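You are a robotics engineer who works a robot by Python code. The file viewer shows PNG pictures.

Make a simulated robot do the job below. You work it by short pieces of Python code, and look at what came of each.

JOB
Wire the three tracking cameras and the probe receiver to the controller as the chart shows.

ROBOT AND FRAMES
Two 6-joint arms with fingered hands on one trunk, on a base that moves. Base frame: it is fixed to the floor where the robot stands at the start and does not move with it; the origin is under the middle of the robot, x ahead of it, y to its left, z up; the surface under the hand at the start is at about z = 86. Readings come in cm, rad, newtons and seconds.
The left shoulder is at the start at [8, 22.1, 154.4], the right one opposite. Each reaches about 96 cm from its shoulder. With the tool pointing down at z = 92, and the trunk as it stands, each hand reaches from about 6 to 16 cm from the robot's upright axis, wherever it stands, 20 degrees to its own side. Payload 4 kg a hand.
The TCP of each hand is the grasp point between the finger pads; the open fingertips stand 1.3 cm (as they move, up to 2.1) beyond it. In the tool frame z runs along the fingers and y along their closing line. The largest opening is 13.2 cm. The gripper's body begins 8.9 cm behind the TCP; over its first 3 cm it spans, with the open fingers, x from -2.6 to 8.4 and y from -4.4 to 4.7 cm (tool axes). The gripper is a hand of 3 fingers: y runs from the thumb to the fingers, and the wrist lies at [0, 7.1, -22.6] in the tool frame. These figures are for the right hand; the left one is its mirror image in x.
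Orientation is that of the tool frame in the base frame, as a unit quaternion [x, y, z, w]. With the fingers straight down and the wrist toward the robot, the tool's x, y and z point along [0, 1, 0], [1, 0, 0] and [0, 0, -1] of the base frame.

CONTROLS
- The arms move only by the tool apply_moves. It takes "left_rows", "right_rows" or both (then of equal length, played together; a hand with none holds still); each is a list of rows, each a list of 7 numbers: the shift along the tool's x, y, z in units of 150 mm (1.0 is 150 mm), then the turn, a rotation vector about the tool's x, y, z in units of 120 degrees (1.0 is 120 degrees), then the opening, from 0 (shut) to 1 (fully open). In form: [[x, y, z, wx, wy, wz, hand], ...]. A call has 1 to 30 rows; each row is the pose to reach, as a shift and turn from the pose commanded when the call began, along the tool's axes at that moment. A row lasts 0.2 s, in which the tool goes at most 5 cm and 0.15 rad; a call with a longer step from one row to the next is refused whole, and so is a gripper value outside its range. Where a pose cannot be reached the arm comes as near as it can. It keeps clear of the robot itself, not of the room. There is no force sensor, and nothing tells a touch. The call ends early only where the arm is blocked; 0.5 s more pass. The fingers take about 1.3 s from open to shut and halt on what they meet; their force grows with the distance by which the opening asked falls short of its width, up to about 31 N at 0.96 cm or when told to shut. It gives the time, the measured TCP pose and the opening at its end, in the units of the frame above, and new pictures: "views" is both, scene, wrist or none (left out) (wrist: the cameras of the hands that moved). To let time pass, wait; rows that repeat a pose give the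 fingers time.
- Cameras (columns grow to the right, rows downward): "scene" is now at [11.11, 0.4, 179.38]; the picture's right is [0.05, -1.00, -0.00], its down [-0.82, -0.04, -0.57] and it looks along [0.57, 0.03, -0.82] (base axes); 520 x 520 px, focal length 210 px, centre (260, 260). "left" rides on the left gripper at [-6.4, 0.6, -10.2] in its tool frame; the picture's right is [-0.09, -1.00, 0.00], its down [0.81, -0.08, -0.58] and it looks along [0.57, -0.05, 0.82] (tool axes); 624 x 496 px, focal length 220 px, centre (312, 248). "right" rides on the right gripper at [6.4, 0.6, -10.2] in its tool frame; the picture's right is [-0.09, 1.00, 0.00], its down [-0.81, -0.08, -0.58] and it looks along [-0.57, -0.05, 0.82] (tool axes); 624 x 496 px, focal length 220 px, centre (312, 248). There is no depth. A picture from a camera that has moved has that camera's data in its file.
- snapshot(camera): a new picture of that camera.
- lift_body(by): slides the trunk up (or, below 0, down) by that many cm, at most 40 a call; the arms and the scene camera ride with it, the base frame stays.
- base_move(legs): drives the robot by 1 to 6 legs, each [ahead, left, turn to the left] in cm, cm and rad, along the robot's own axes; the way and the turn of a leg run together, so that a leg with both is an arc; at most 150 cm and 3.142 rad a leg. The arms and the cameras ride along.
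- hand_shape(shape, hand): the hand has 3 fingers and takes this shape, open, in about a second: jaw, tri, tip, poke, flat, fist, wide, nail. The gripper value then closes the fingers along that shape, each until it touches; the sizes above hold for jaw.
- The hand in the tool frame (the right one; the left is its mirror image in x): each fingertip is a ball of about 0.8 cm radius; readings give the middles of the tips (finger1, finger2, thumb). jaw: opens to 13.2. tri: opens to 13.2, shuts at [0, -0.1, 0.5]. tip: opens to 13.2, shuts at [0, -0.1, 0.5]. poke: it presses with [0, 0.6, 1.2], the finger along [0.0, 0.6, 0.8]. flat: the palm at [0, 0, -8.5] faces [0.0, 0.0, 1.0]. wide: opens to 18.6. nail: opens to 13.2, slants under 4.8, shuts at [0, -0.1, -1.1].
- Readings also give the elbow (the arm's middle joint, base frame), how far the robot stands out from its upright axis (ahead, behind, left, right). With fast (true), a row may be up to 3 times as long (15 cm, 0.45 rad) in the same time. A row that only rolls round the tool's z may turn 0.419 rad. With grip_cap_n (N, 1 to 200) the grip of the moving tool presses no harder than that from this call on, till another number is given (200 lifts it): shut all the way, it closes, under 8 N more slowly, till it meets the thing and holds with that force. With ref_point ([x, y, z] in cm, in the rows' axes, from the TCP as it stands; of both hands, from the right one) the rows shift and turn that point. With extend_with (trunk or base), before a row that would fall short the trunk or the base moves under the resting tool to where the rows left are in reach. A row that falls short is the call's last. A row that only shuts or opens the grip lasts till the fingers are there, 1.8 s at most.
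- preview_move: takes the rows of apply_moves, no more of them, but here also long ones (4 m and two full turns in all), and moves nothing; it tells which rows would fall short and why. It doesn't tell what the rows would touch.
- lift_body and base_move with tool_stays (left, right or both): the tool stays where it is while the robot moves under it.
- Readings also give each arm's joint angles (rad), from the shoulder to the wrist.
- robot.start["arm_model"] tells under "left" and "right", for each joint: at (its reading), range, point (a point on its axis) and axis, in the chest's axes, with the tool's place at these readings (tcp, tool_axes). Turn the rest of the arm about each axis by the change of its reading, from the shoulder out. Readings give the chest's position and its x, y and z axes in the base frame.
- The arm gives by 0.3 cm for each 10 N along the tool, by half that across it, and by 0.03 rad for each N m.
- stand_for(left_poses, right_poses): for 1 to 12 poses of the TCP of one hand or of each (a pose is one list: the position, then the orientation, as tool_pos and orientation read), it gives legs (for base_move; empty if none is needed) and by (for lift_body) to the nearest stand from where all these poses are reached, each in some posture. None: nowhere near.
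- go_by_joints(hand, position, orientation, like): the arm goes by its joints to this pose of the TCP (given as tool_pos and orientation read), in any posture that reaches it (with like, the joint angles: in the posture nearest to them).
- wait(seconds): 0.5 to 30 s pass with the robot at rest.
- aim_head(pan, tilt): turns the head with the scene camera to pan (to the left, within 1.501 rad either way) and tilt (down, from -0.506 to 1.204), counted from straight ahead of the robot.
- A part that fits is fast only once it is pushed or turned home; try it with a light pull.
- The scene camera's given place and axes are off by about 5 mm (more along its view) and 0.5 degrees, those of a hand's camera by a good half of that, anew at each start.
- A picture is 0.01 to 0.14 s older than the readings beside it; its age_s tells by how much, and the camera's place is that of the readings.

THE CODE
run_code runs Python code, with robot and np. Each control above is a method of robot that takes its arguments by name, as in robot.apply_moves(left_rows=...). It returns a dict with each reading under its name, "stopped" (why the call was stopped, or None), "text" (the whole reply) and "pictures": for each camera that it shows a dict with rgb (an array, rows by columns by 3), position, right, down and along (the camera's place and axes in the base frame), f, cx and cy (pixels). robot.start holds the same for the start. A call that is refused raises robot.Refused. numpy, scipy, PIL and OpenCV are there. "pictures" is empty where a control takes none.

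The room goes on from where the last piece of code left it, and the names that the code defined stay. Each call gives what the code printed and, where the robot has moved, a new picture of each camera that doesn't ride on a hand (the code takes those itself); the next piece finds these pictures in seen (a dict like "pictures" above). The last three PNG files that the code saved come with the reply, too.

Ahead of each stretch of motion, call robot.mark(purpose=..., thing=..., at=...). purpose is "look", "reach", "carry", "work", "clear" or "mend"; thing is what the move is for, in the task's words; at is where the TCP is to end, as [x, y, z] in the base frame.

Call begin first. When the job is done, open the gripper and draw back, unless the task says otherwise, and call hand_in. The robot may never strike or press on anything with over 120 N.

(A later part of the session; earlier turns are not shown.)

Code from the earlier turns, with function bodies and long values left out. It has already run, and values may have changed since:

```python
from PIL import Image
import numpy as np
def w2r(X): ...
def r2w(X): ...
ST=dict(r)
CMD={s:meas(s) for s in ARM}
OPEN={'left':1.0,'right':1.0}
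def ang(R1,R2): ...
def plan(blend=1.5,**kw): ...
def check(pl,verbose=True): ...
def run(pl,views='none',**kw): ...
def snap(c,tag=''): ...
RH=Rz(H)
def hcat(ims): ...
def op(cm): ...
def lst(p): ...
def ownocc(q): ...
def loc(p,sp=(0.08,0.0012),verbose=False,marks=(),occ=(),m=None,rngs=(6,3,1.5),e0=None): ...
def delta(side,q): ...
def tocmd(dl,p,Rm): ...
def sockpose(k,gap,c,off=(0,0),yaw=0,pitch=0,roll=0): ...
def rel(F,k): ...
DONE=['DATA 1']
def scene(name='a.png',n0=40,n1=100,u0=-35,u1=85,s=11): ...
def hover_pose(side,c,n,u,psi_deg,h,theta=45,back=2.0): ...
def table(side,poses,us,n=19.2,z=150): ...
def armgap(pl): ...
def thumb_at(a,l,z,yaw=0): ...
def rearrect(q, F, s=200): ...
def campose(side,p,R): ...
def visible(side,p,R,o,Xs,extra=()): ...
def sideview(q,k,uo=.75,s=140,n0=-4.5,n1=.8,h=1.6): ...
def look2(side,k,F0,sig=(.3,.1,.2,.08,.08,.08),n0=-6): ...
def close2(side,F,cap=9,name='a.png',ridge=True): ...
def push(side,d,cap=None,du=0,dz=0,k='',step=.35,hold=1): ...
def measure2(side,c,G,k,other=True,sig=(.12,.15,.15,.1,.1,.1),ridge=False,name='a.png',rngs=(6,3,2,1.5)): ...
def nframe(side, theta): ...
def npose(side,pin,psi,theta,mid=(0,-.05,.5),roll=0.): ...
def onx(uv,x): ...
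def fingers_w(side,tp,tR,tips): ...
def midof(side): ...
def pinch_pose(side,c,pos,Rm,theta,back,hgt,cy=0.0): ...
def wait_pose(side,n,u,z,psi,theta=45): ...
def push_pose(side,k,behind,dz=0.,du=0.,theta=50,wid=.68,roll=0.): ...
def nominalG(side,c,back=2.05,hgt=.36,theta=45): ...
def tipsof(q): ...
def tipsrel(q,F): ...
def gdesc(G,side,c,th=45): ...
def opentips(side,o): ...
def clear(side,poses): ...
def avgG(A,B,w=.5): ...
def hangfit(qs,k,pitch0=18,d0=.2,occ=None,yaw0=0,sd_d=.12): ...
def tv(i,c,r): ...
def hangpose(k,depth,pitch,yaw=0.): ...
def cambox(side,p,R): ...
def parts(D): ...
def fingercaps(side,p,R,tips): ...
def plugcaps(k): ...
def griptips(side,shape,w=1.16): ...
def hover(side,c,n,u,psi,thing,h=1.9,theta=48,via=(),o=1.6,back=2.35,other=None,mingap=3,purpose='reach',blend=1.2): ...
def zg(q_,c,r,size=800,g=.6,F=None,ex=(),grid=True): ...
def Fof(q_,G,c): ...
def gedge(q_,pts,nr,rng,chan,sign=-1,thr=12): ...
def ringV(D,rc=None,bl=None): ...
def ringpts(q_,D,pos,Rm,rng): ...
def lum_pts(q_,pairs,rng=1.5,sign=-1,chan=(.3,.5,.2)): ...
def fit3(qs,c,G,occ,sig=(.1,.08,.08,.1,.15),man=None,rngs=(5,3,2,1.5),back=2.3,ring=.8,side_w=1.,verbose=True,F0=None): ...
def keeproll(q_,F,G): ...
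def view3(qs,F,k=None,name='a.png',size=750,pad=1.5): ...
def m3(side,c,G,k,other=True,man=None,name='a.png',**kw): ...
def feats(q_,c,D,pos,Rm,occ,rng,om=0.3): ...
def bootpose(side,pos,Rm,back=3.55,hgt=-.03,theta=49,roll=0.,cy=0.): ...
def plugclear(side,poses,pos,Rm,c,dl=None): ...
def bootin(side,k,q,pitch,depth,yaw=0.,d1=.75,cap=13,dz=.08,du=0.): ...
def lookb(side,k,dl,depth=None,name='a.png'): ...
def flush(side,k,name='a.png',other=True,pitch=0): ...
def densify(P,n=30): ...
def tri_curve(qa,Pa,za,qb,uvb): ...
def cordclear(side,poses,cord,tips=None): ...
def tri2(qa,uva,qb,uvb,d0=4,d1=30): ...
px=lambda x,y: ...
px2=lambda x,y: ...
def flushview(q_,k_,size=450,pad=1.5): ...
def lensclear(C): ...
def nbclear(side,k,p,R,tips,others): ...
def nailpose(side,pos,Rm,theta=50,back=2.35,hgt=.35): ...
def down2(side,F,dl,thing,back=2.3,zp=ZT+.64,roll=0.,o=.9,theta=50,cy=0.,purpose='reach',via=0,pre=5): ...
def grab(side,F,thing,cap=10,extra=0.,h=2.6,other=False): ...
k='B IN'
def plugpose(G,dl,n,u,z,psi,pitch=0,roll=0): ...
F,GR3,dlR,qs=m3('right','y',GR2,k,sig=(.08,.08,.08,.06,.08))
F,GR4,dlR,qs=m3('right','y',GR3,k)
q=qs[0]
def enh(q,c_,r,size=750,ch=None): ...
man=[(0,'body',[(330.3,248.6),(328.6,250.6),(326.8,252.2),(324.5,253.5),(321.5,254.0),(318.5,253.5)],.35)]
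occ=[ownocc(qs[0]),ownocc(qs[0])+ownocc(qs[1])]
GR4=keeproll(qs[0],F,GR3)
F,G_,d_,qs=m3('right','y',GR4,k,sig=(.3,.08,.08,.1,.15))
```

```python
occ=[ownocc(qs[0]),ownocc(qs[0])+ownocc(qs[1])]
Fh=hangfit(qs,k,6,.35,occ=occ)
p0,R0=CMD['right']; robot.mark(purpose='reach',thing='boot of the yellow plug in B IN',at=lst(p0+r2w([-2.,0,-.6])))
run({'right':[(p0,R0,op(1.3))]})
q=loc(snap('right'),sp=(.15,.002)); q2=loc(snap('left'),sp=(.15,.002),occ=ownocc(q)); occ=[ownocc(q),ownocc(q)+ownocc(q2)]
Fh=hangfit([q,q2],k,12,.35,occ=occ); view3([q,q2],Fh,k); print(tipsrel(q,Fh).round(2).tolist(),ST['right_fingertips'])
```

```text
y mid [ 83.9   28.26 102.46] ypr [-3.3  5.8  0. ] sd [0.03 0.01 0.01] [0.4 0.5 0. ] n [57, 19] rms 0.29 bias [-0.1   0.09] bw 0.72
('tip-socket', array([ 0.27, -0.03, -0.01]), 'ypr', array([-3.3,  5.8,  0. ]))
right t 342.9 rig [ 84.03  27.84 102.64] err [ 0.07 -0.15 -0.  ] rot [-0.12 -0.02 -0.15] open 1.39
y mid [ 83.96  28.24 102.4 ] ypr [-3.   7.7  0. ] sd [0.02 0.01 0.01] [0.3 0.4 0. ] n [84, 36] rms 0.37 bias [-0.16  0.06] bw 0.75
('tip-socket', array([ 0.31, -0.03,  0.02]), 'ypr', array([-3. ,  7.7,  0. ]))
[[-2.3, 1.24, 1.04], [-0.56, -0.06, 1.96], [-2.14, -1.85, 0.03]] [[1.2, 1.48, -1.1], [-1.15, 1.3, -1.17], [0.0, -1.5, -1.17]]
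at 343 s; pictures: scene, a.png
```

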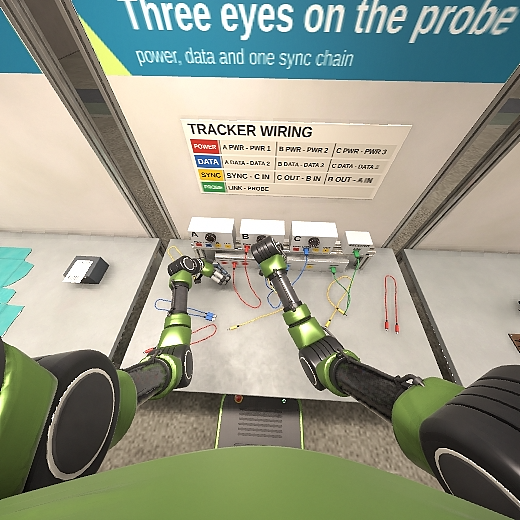

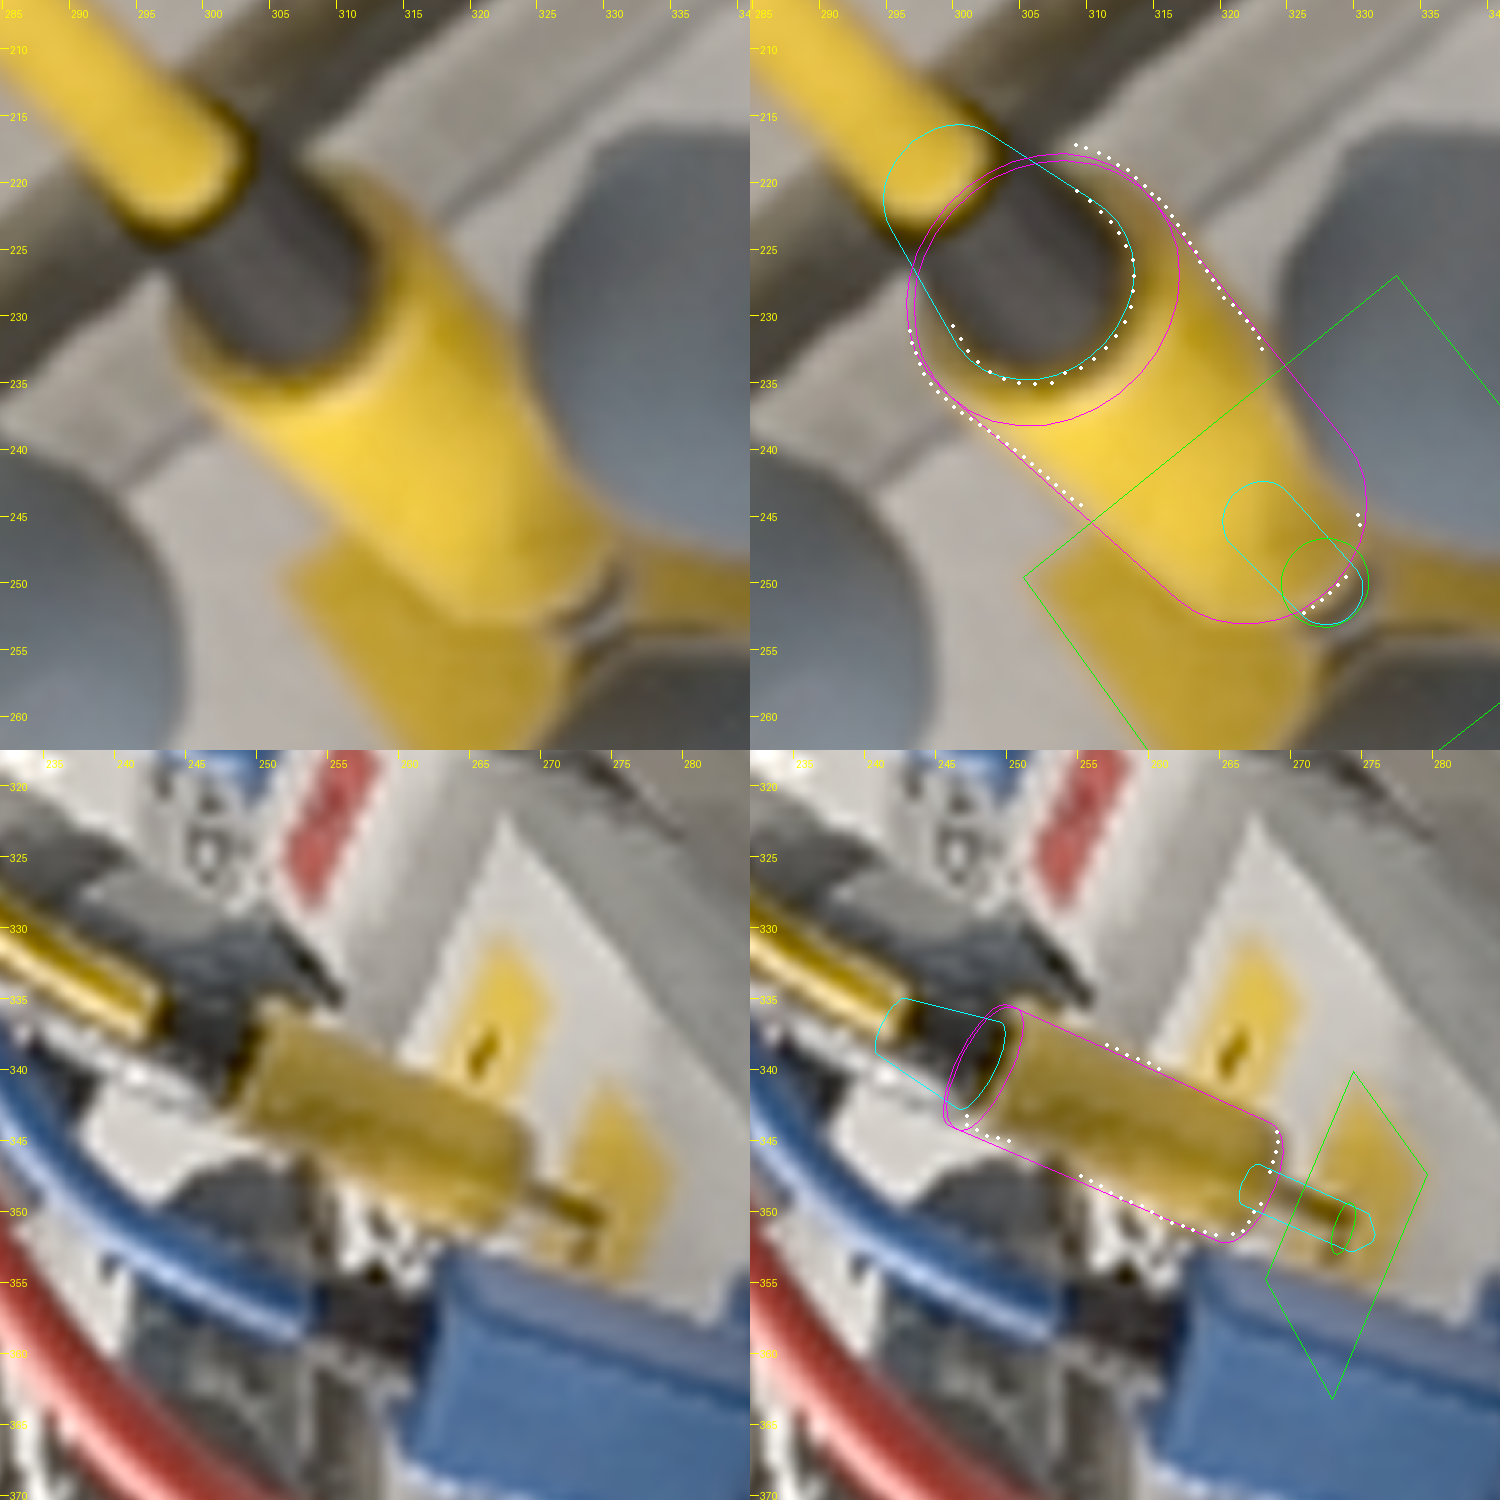

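```python
dl=delta('right',q); print(w2r(dl[0]).round(2))
TB=np.array([[1.19,.95,-1.1],[-1.16,.16,-1.15],[0,-.75,-1.25]])
for ro in (-10,0,10,20):
    bp=bootpose('right',Fh['pos'],Fh['R'],roll=ro); sp=bootpose('right',*sockpose(k,-1.36,'y'),back=3.5,roll=ro)
    print(ro,'grip',nbclear('right',k,*bp,opentips('right',.95),DONE),'seated',nbclear('right',k,*sp,TB,DONE),'turn',np.degrees(ang(CMD['right'][1],tocmd(dl,*bp)[1])).round(1))
```

```text
[ 0.09 -0.15 -0.06]
-10 grip ({'B PWR': [2.83, 2.53], 'B DATA': [-0.55, -0.54]}, 'panel', 2.03, 'lens', 1.31) seated ({'B PWR': [3.34, 3.37], 'B DATA': [-0.36, 0.38]}, 'panel', 1.28, 'lens', 0.64) turn 28.5
0 grip ({'B PWR': [3.59, 3.48], 'B DATA': [-0.03, -0.02]}, 'panel', 2.1, 'lens', 1.17) seated ({'B PWR': [4.0, 4.21], 'B DATA': [0.11, 0.87]}, 'panel', 1.28, 'lens', 0.58) turn 22.6
10 grip ({'B PWR': [4.11, 4.25], 'B DATA': [0.53, 0.57]}, 'panel', 2.16, 'lens', 1.15) seated ({'B PWR': [4.49, 4.91], 'B DATA': [0.64, 1.37]}, 'panel', 1.28, 'lens', 0.63) turn 20.1
20 grip ({'B PWR': [4.62, 4.78], 'B DATA': [1.01, 1.11]}, 'panel', 2.22, 'lens', 1.21) seated ({'B PWR': [4.97, 5.39], 'B DATA': [1.13, 1.81]}, 'panel', 1.28, 'lens', 0.79) turn 22.4
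at 343 s; pictures: none, as the robot has not moved
```

```python
bp=tocmd(dl,*bootpose('right',Fh['pos'],Fh['R'],roll=10))
pl=plan(blend=.5,right=[(*bp,op(.95),.3)])
print(plugclear('right',pl['right'],Fh['pos'],Fh['R'],'y',dl),[nbclear('right',k,p+dl[0],R,opentips('right',o*13.2),DONE)[0]['B DATA'] for p,R,o in pl['right']])
if min(plugclear('right',pl['right'],Fh['pos'],Fh['R'],'y',dl))>-.08:
    robot.mark(purpose='reach',thing='boot of the yellow plug in B IN',at=lst(bp[0])); run(pl)
    q=loc(snap('right'),sp=(.15,.002)); q2=loc(snap('left'),sp=(.15,.002),occ=ownocc(q)); occ=[ownocc(q),ownocc(q)+ownocc(q2)]
    Fh=hangfit([q,q2],k,8,.31,occ=occ); view3([q,q2],Fh,k,size=600); print(tipsrel(q,Fh).round(2).tolist(),ST['right_fingertips'])
```

```text
[0.2, 0.18, 0.15, 0.14, 0.13, 0.13, 0.15, 0.17, 0.2, 0.23] [[0.66, 1.22], [0.62, 1.12], [0.59, 1.04], [0.57, 0.96], [0.55, 0.88], [0.54, 0.8], [0.53, 0.74], [0.53, 0.68], [0.53, 0.62], [0.53, 0.58]]
right t 345.7 rig [ 83.01  28.22 102.  ] err [ 0.35  0.12 -0.08] rot [0.07 0.27 0.26] open 1.06
y mid [ 83.95  28.24 102.38] ypr [-3.1  9.1  0. ] sd [0.03 0.01 0.01] [0.4 0.3 0. ] n [69, 42] rms 0.39 bias [-0.04  0.21] bw 0.77
('tip-socket', array([ 0.3 , -0.04,  0.07]), 'ypr', array([-3.1,  9.1,  0. ]))
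[[-3.24, 1.59, 0.56], [-2.01, -0.07, 1.72], [-3.71, -1.18, -0.38]] [[1.22, 1.38, -1.17], [-1.15, 1.3, -1.17], [0.07, -1.3, -1.19]]
at 346 s; pictures: scene, a.png
```

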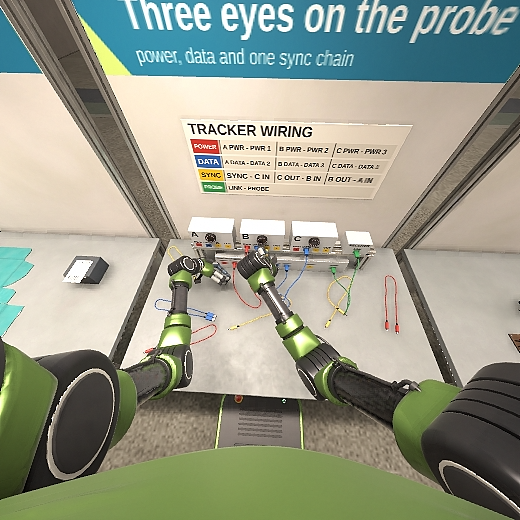

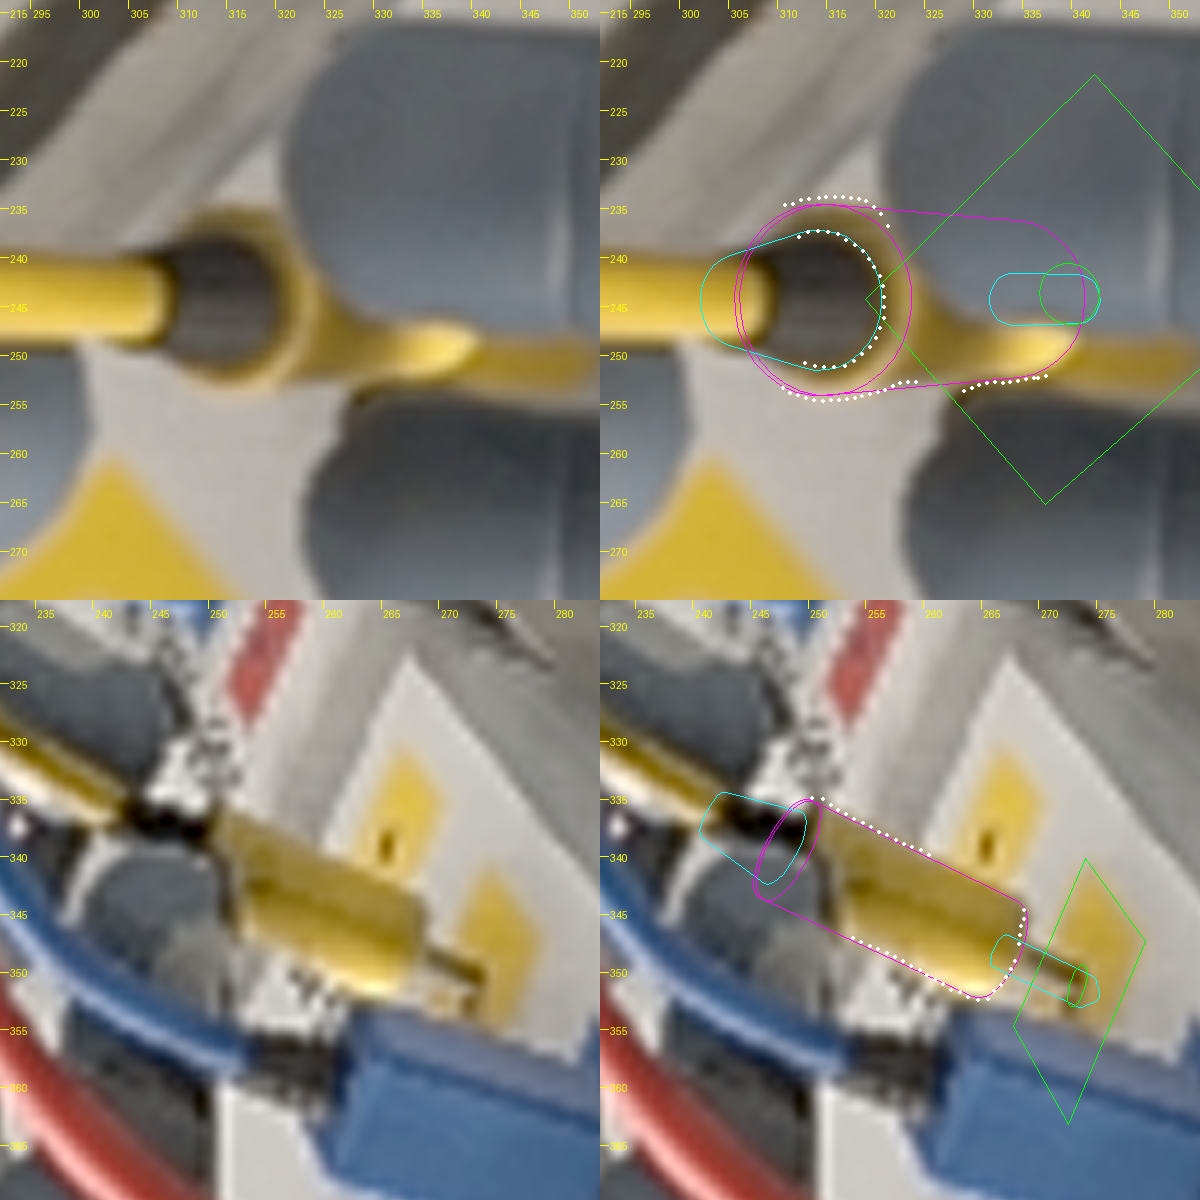

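```python
p0,R0=CMD['right']; run({'right':[(p0+r2w([-.12,-.16,-.1]),R0,OPEN['right'])]})
q=loc(snap('right'),sp=(.15,.002)); print(tipsrel(q,Fh).round(2).tolist())
Gb,dl=bootin('right',k,q,9,.3,yaw=-3)
qs=lookb('right',k,dl)
```

```text
right t 346.2 rig [ 82.75  28.1  101.98] err [0.21 0.16 0.  ] rot [0.07 0.27 0.26] open 1.06
[[-3.45, 1.42, 0.52], [-2.22, -0.24, 1.69], [-3.91, -1.35, -0.41]]
right t 347.4 rig [ 82.74  28.07 101.98] err [0.19 0.14 0.  ] rot [0.07 0.27 0.26] open 0.0
tips [[1.2, 0.77, -1.15], [-1.24, 0.2, -1.27], [-0.02, -0.58, -1.28]]
right t 349.1 rig [ 83.11  27.82 102.66] err [-0.27  0.09 -0.01] rot [0.14 0.21 0.17] open 0.0
lag [-0.37  0.    0.05] tips [[1.24, 0.64, -1.06], [-1.24, 0.2, -1.27], [-0.02, -0.58, -1.28]] rel seated plug [[-4.2, 0.88, 0.2], [-3.22, -1.14, 1.37], [-4.15, -0.91, 0.24]]
at 349 s; pictures: scene, a.png
```

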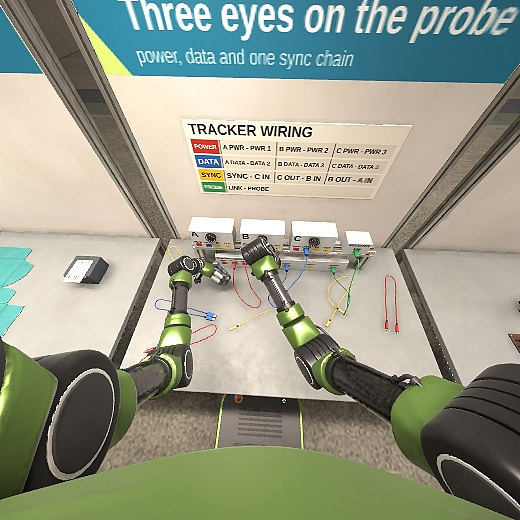

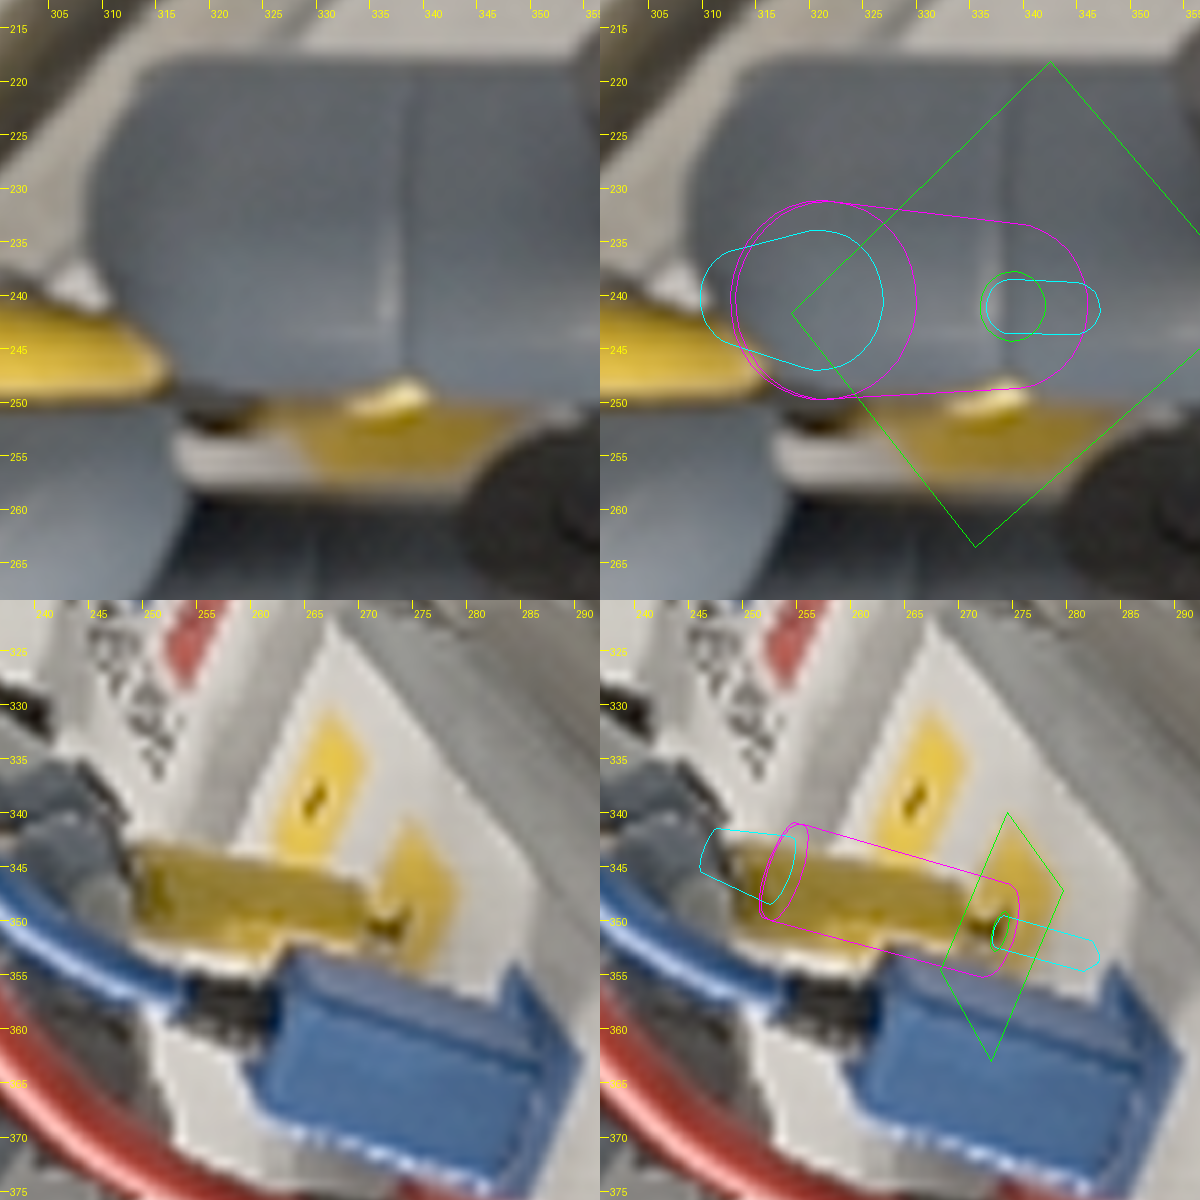

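```python
push('right',.8,dz=-.25,k=k,step=.27)
qs=lookb('right',k,dl)
```

```text
right t 350.2 rig [ 83.99  27.75 102.35] err [-0.2   0.02 -0.07] rot [0.14 0.21 0.17] open 0.0
lag [-0.4  -0.06 -0.02] tips [[1.16, 0.64, -1.23], [-1.24, 0.2, -1.27], [-0.02, -0.62, -1.44]] rel seated plug [[-3.52, 0.75, 0.04], [-2.45, -1.2, 1.05], [-3.52, -1.02, 0.01]]
at 350 s; pictures: scene, a.png
```

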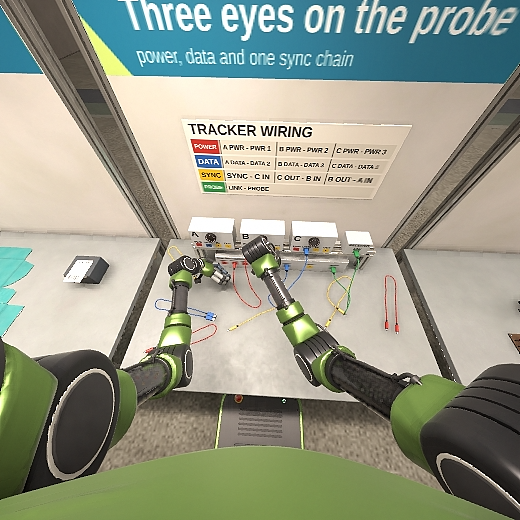

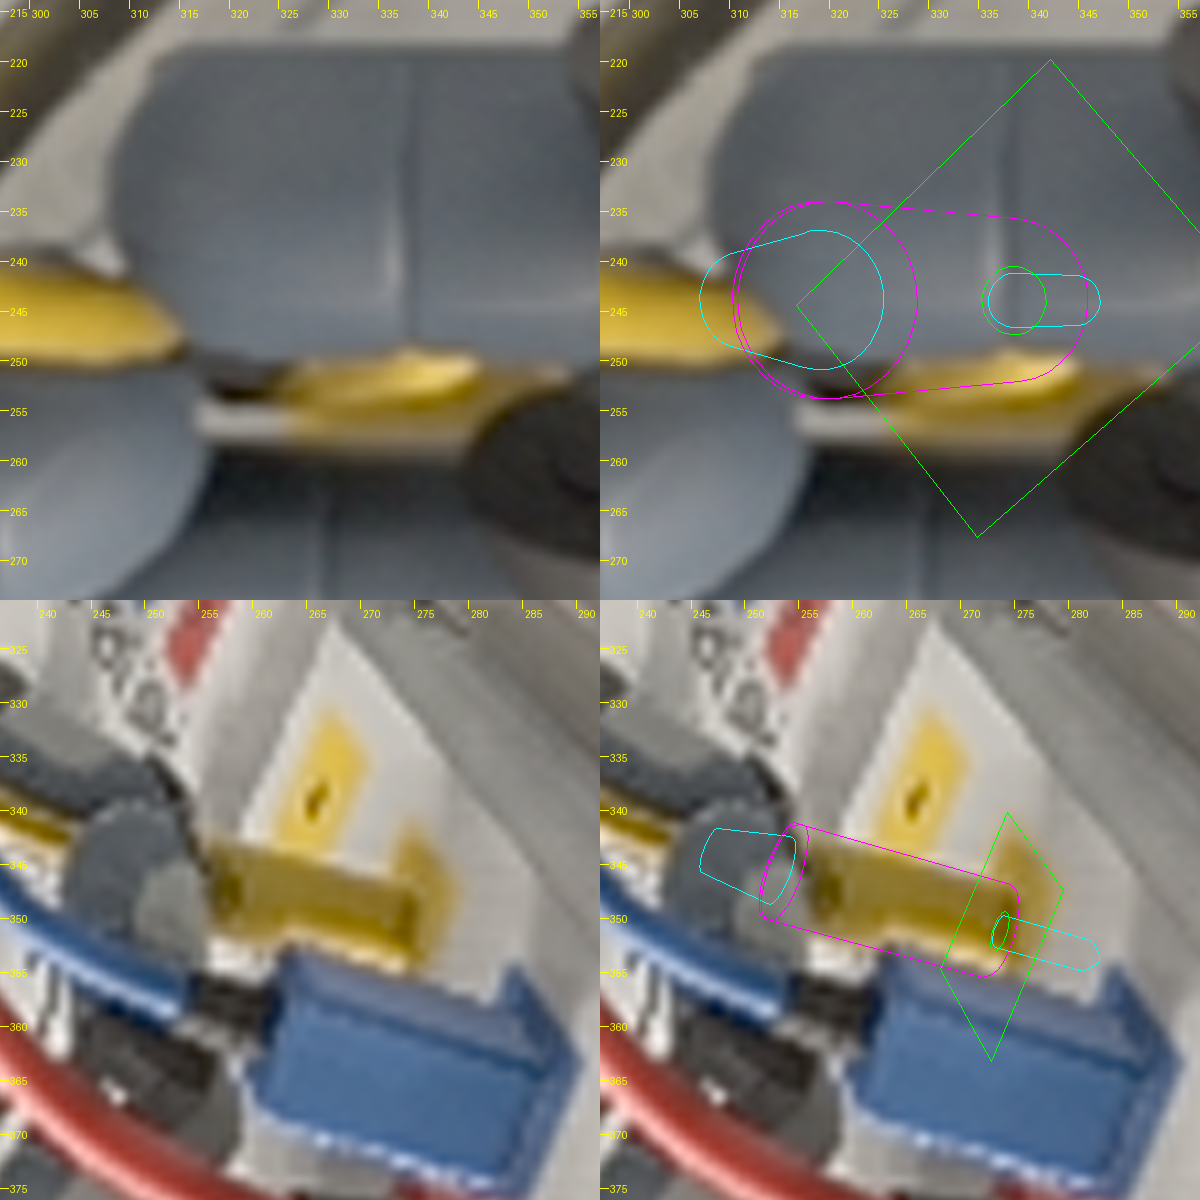

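```python
push('right',.3,du=.08,k=k,hold=0)
q=loc(snap('right'),sp=(.15,.002)); print('lag',w2r(delta('right',q)[0]-dl[0]).round(2))
push('right',-1.15,dz=-.05,k=k,step=.4)
qs=lookb('right',k,dl)
```

```text
right t 350.8 rig [ 84.06  27.74 102.41] err [-0.43 -0.07 -0.01] rot [0.04 0.23 0.12] open 0.0
lag [-0.6  -0.11 -0.04]
right t 351.7 rig [ 83.66  27.81 102.48] err [0.32 0.   0.11] rot [ 0.26 -0.03  0.04] open 0.0
lag [ 0.33 -0.09  0.09] tips [[1.18, 0.7, -1.1], [-1.24, 0.2, -1.27], [-0.04, -0.64, -1.26]] rel seated plug [[-3.53, 0.87, 0.04], [-2.58, -1.14, 1.11], [-3.51, -0.97, -0.05]]
at 352 s; pictures: scene, a.png
```

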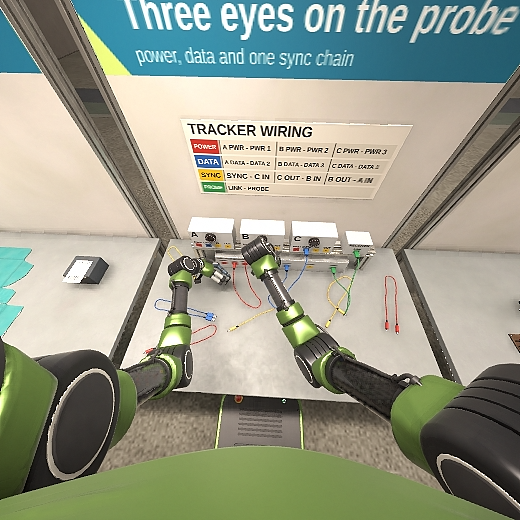

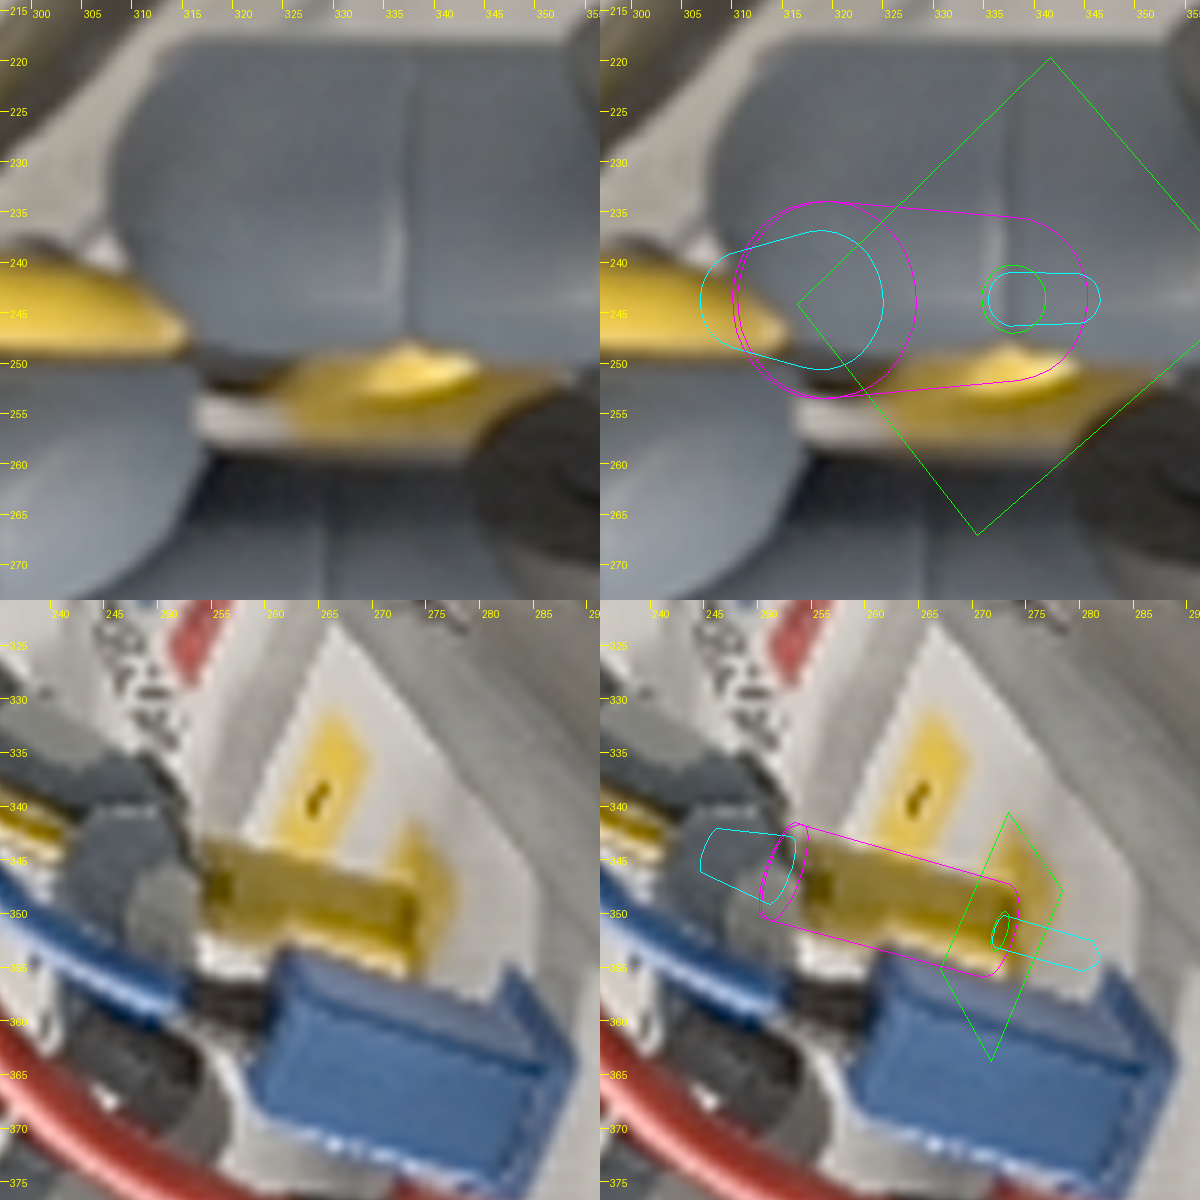

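```python
DONE.append('B IN')
qsn=scene('a.png',n0=40,n1=90,u0=0,u1=70,s=20)
```

```text
at 352 s; pictures: a.png
```

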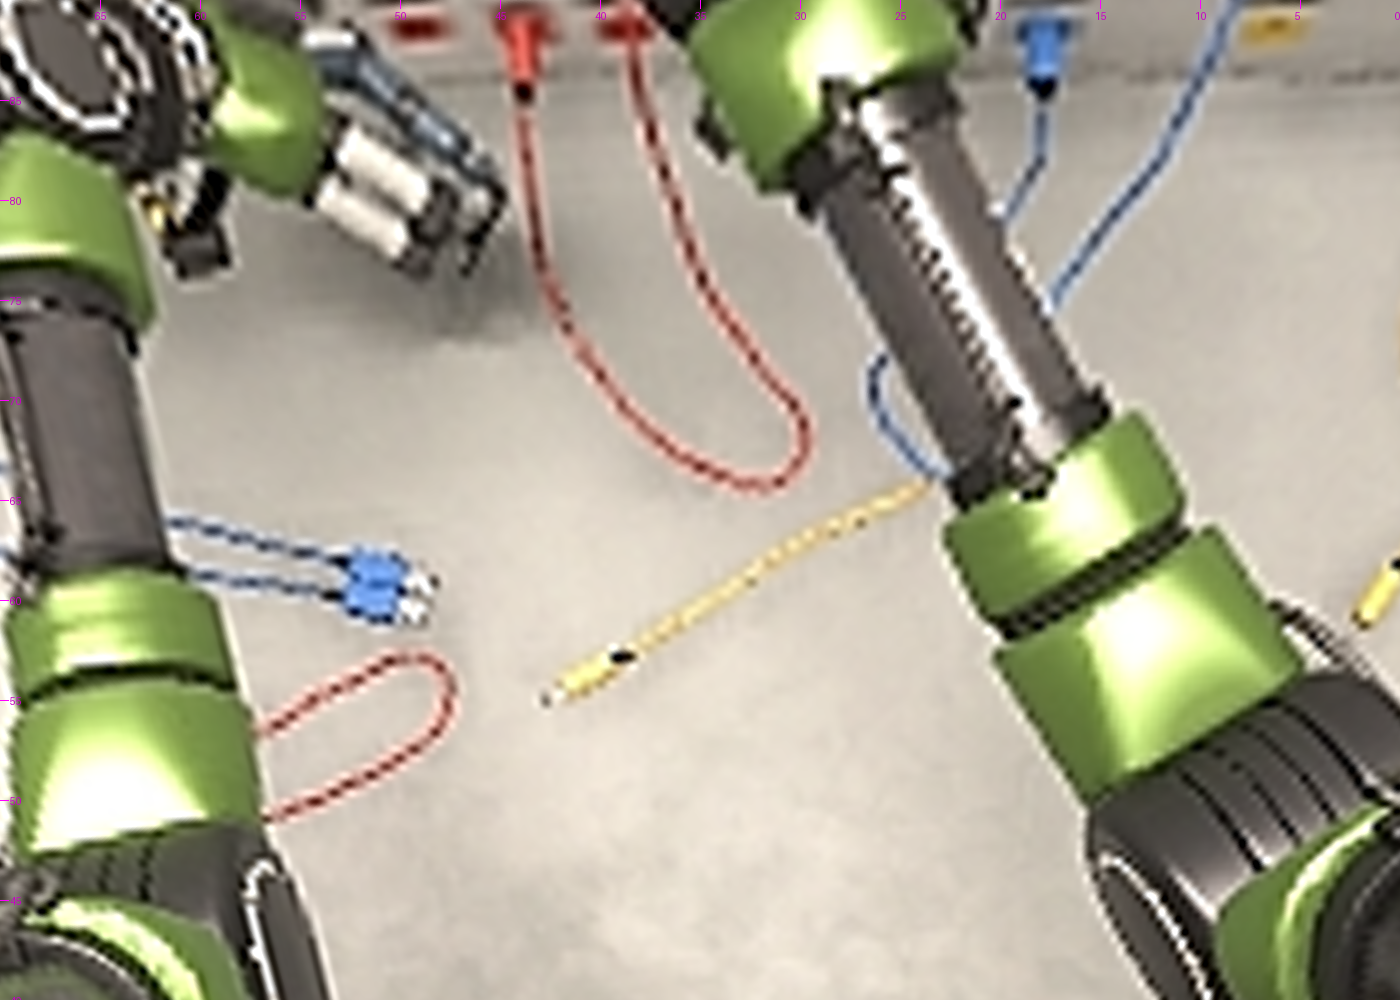

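```python
q2=loc(snap('left'),sp=(.15,.002)); Image.fromarray(q2['rgb']).resize((1248,992),Image.LANCZOS).save('a.png')
print(w2r(q2['position']) if 'position' in q2 else q2.keys())
```

```text
[73.795 56.136 93.8  ]
at 352 s; pictures: a.png
```

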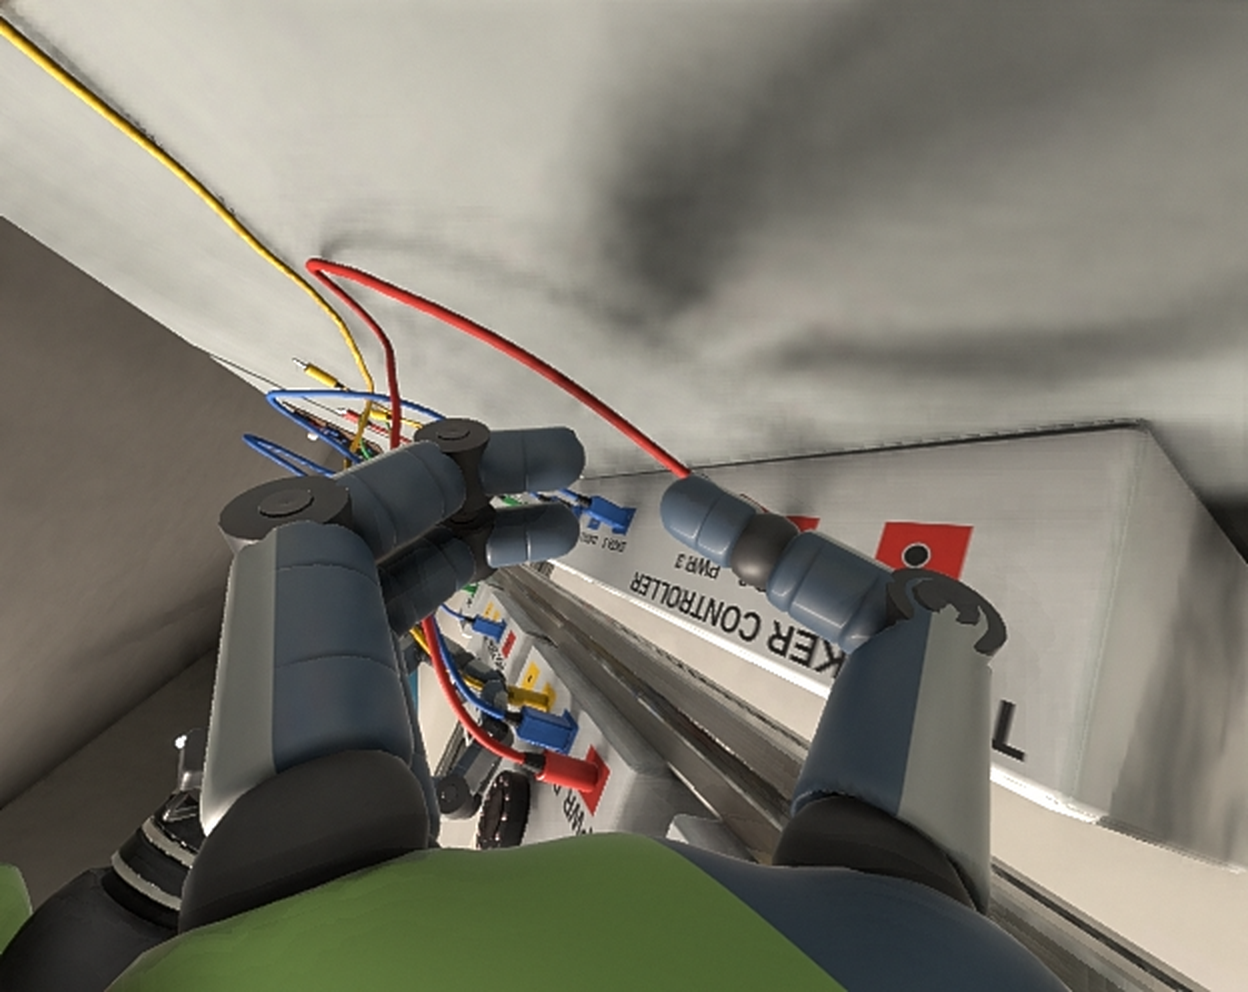

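```python
hp=hover_pose('right','y',56.2,40.7,118,1.9,theta=48,back=2.35); gp=hover_pose('right','y',56.2,40.7,113,0,theta=50,back=2.3)
table('right',[hp,gp,wait_pose('right',82,2.9,102.75,0,49)],[27.2])
print(w2r(cambox('right',*hp).T).T.round(1) if False else (cambox('right',*hp)@RH).round(1),(cambox('right',*gp)@RH).round(1))
print('wrist',w2r(gp[0]+gp[1]@[0,7.1,-22.6]).round(1),'palm',w2r(gp[0]+gp[1]@[0,0,-12]).round(1))
p0,R0=CMD['right']
via=[(p0+r2w([.3,0,0]),R0,op(1.2),.25),(p0+r2w([-.6,0,1.2]),R0,op(1.25),.4),(p0+r2w([-4,0,4.5]),R0,op(1.5),.8),(*wait_pose('right',66,33,104,55,45),op(1.6),1.),(*wait_pose('right',57.5,39,96,110,47),op(1.6),1.)]
p1,R1=hp
pl=plan(blend=1.,right=via+[(p1+[0,0,1.5],R1,op(1.6),.9),(p1,R1,op(1.6),.5)]); print(len(pl['right']),check(pl),armgap(pl))
for p,R,o in pl['right'][:10]: print(w2r(p).round(2),round(o*13.2,2),nbclear('right',k,p+dl[0],R,opentips('right',o*13.2),DONE))
for p,R,o in pl['right'][10::2]: print(w2r(p).round(1),(cambox('right',p,R)@RH).mean(0).round(1))
```

```text
right 19.2 27.2 150 ['0.60[0.4 -0.8 -2.4|1.6]', '0.68[0.4 -0.7 -2.3|1.5]', '0.49[-0.7 -1.5 -0.8|1.8]']
[[59.7 29.3 89.4]
 [55.6 28.8 90.9]
 [60.1 27.2 89.8]
 [56.  26.8 91.3]] [[58.7 29.  87.1]
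 [54.6 28.9 88.6]
 [58.9 27.  87.5]
 [54.8 26.8 89. ]]
wrist [ 55.7  24.4 103.5] palm [59.6 32.2 94.2]
right rows 24 min margin [1.18 1.   0.51 2.25 0.1  0.59] max step 0.16 end q [-0.58 -0.05  0.    1.55  0.39 -0.83 -2.41]
24 True 11.4
[ 83.4   27.81 102.37] 0.25 ({'B PWR': [4.42, 4.79], 'B DATA': [0.53, 1.14]}, 'panel', 1.08, 'lens', 0.25)
[ 83.53  27.81 102.37] 0.77 ({'B PWR': [4.26, 4.69], 'B DATA': [0.45, 1.18]}, 'panel', 0.84, 'lens', -0.04)
[ 83.43  27.81 102.63] 1.17 ({'B PWR': [4.24, 4.67], 'B DATA': [0.62, 1.32]}, 'panel', 0.85, 'lens', -0.26)
[ 82.16  27.81 104.11] 1.29 ({'B PWR': [5.14, 5.29], 'B DATA': [2.16, 2.28]}, 'panel', 2.1, 'lens', 0.9)
[ 80.    27.83 106.17] 1.45 ({'B PWR': [7.04, 6.84], 'B DATA': [4.66, 4.19]}, 'panel', 4.23, 'lens', 3.03)
[ 78.29  28.29 106.61] 1.51 ({'B PWR': [7.89, 7.26], 'B DATA': [5.95, 4.93]}, 'panel', 6.12, 'lens', 4.92)
[ 76.74  29.   106.24] 1.52 ({'B PWR': [8.49, 7.17], 'B DATA': [6.9, 5.16]}, 'panel', 7.97, 'lens', 6.77)
[ 75.27  29.68 105.88] 1.53 ({'B PWR': [9.3, 7.32], 'B DATA': [7.57, 5.65]}, 'panel', 9.64, 'lens', 8.44)
[ 73.79  30.35 105.53] 1.54 ({'B PWR': [9.87, 7.61], 'B DATA': [8.56, 6.22]}, 'panel', 11.23, 'lens', 10.03)
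[ 72.24  31.06 105.16] 1.56 ({'B PWR': [10.72, 8.12], 'B DATA': [9.84, 6.51]}, 'panel', 12.92, 'lens', 11.72)
[ 70.8  31.7 104.8] [ 58.4  28.3 107.2]
[ 67.7  33.1 104.1] [ 56.6  26.8 106.5]
[ 65.1  34.8 102.4] [ 55.9  25.8 104.8]
[ 62.6  36.5 100.2] [ 55.9  25.5 102.6]
[60.  38.2 98.1] [ 56.5  25.9 100.3]
[57.6 39.9 95.6] [57.2 27.  97.7]
[56.5 40.8 89.4] [57.9 28.  91.3]
at 352 s; pictures: none, as the robot has not moved
```

```python
via=[(p0+r2w([-.05,0,0]),R0,op(.9),.12),(p0+r2w([-.9,0,.5]),R0,op(1.2),.3),(p0+r2w([-4,0,4.]),R0,op(1.5),.8),(*wait_pose('right',66,33,104,55,45),op(1.6),1.),(*wait_pose('right',57.5,39,96,110,47),op(1.6),1.)]
pl=plan(blend=1.,right=via+[(p1+[0,0,1.5],R1,op(1.6),.9),(p1,R1,op(1.6),.5)])
for p,R,o in pl['right'][:6]: print(w2r(p).round(2),round(o*13.2,2),nbclear('right',k,p+dl[0],R,opentips('right',o*13.2),DONE))
robot.mark(purpose='clear',thing='yellow plug in B IN',at=lst(p0+r2w([-4,0,4])))
pl0={'right':[(p0,R0,op(.9))]+pl['right'][1:7]}
run(pl0)
F,dlR,q=hover('right','y',56.2,40.7,118,'other plug of the yellow cord (C OUT–B IN)',via=via[3:],o=1.6)
```

```text
[ 83.33  27.81 102.37] 0.13 ({'B PWR': [4.47, 4.81], 'B DATA': [0.57, 1.12]}, 'panel', 1.18, 'lens', 0.35)
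[ 83.32  27.81 102.37] 0.37 ({'B PWR': [4.4, 4.75], 'B DATA': [0.55, 1.12]}, 'panel', 1.14, 'lens', 0.29)
[ 83.3   27.81 102.37] 0.62 ({'B PWR': [4.33, 4.69], 'B DATA': [0.52, 1.11]}, 'panel', 1.1, 'lens', 0.2)
[ 83.24  27.81 102.4 ] 0.86 ({'B PWR': [4.27, 4.64], 'B DATA': [0.55, 1.11]}, 'panel', 1.12, 'lens', 0.14)
[ 82.25  27.81 103.14] 1.19 ({'B PWR': [4.67, 4.81], 'B DATA': [1.47, 1.57]}, 'panel', 2.03, 'lens', 0.83)
[ 80.28  27.81 105.3 ] 1.41 ({'B PWR': [6.38, 6.19], 'B DATA': [3.91, 3.42]}, 'panel', 3.96, 'lens', 2.76)
right t 355.0 rig [ 78.76  28.23 106.29] err [0.31 0.01 0.1 ] rot [-0.22  0.05 -0.19] open 1.44
('max n', [79.5, 74.6, 70.0, 68.2, 66.8, 64.8, 64.2], 'min z', [18.99, 18.21, 17.48, 15.45, 12.25, 8.51, 1.58])
right rows 19 min margin [1.19 1.   0.52 2.25 0.14 0.59] max step 0.16 end q [-0.58 -0.05  0.    1.55  0.39 -0.83 -2.41]
arm gap 11.4
right t 359.3 rig [56.7  40.83 88.42] err [ 0.22 -0.03  0.04] rot [-0.16 -0.04 -0.23] open 1.57
loc right 271 0 pts 0 e [0. 0. 0.] [0. 0. 0.] sd [0.15 0.15 0.15] bias 0.0 rms 0.0
true-cmd [ 0.29 -0.14  0.05]
y mid [56.43 40.38 86.38] ypr [117.7  -0.2   0. ] sd [0.01 0.04 0.01] [0.2 0.2 0.1] n [129] rms 0.38 bias [-0.1 -0.2] bw 0.74
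[[-1.99, 1.6, 2.37], [-0.7, 0.36, 3.98], [-2.47, -1.91, 1.97]]
at 359 s; pictures: scene, a.png
```

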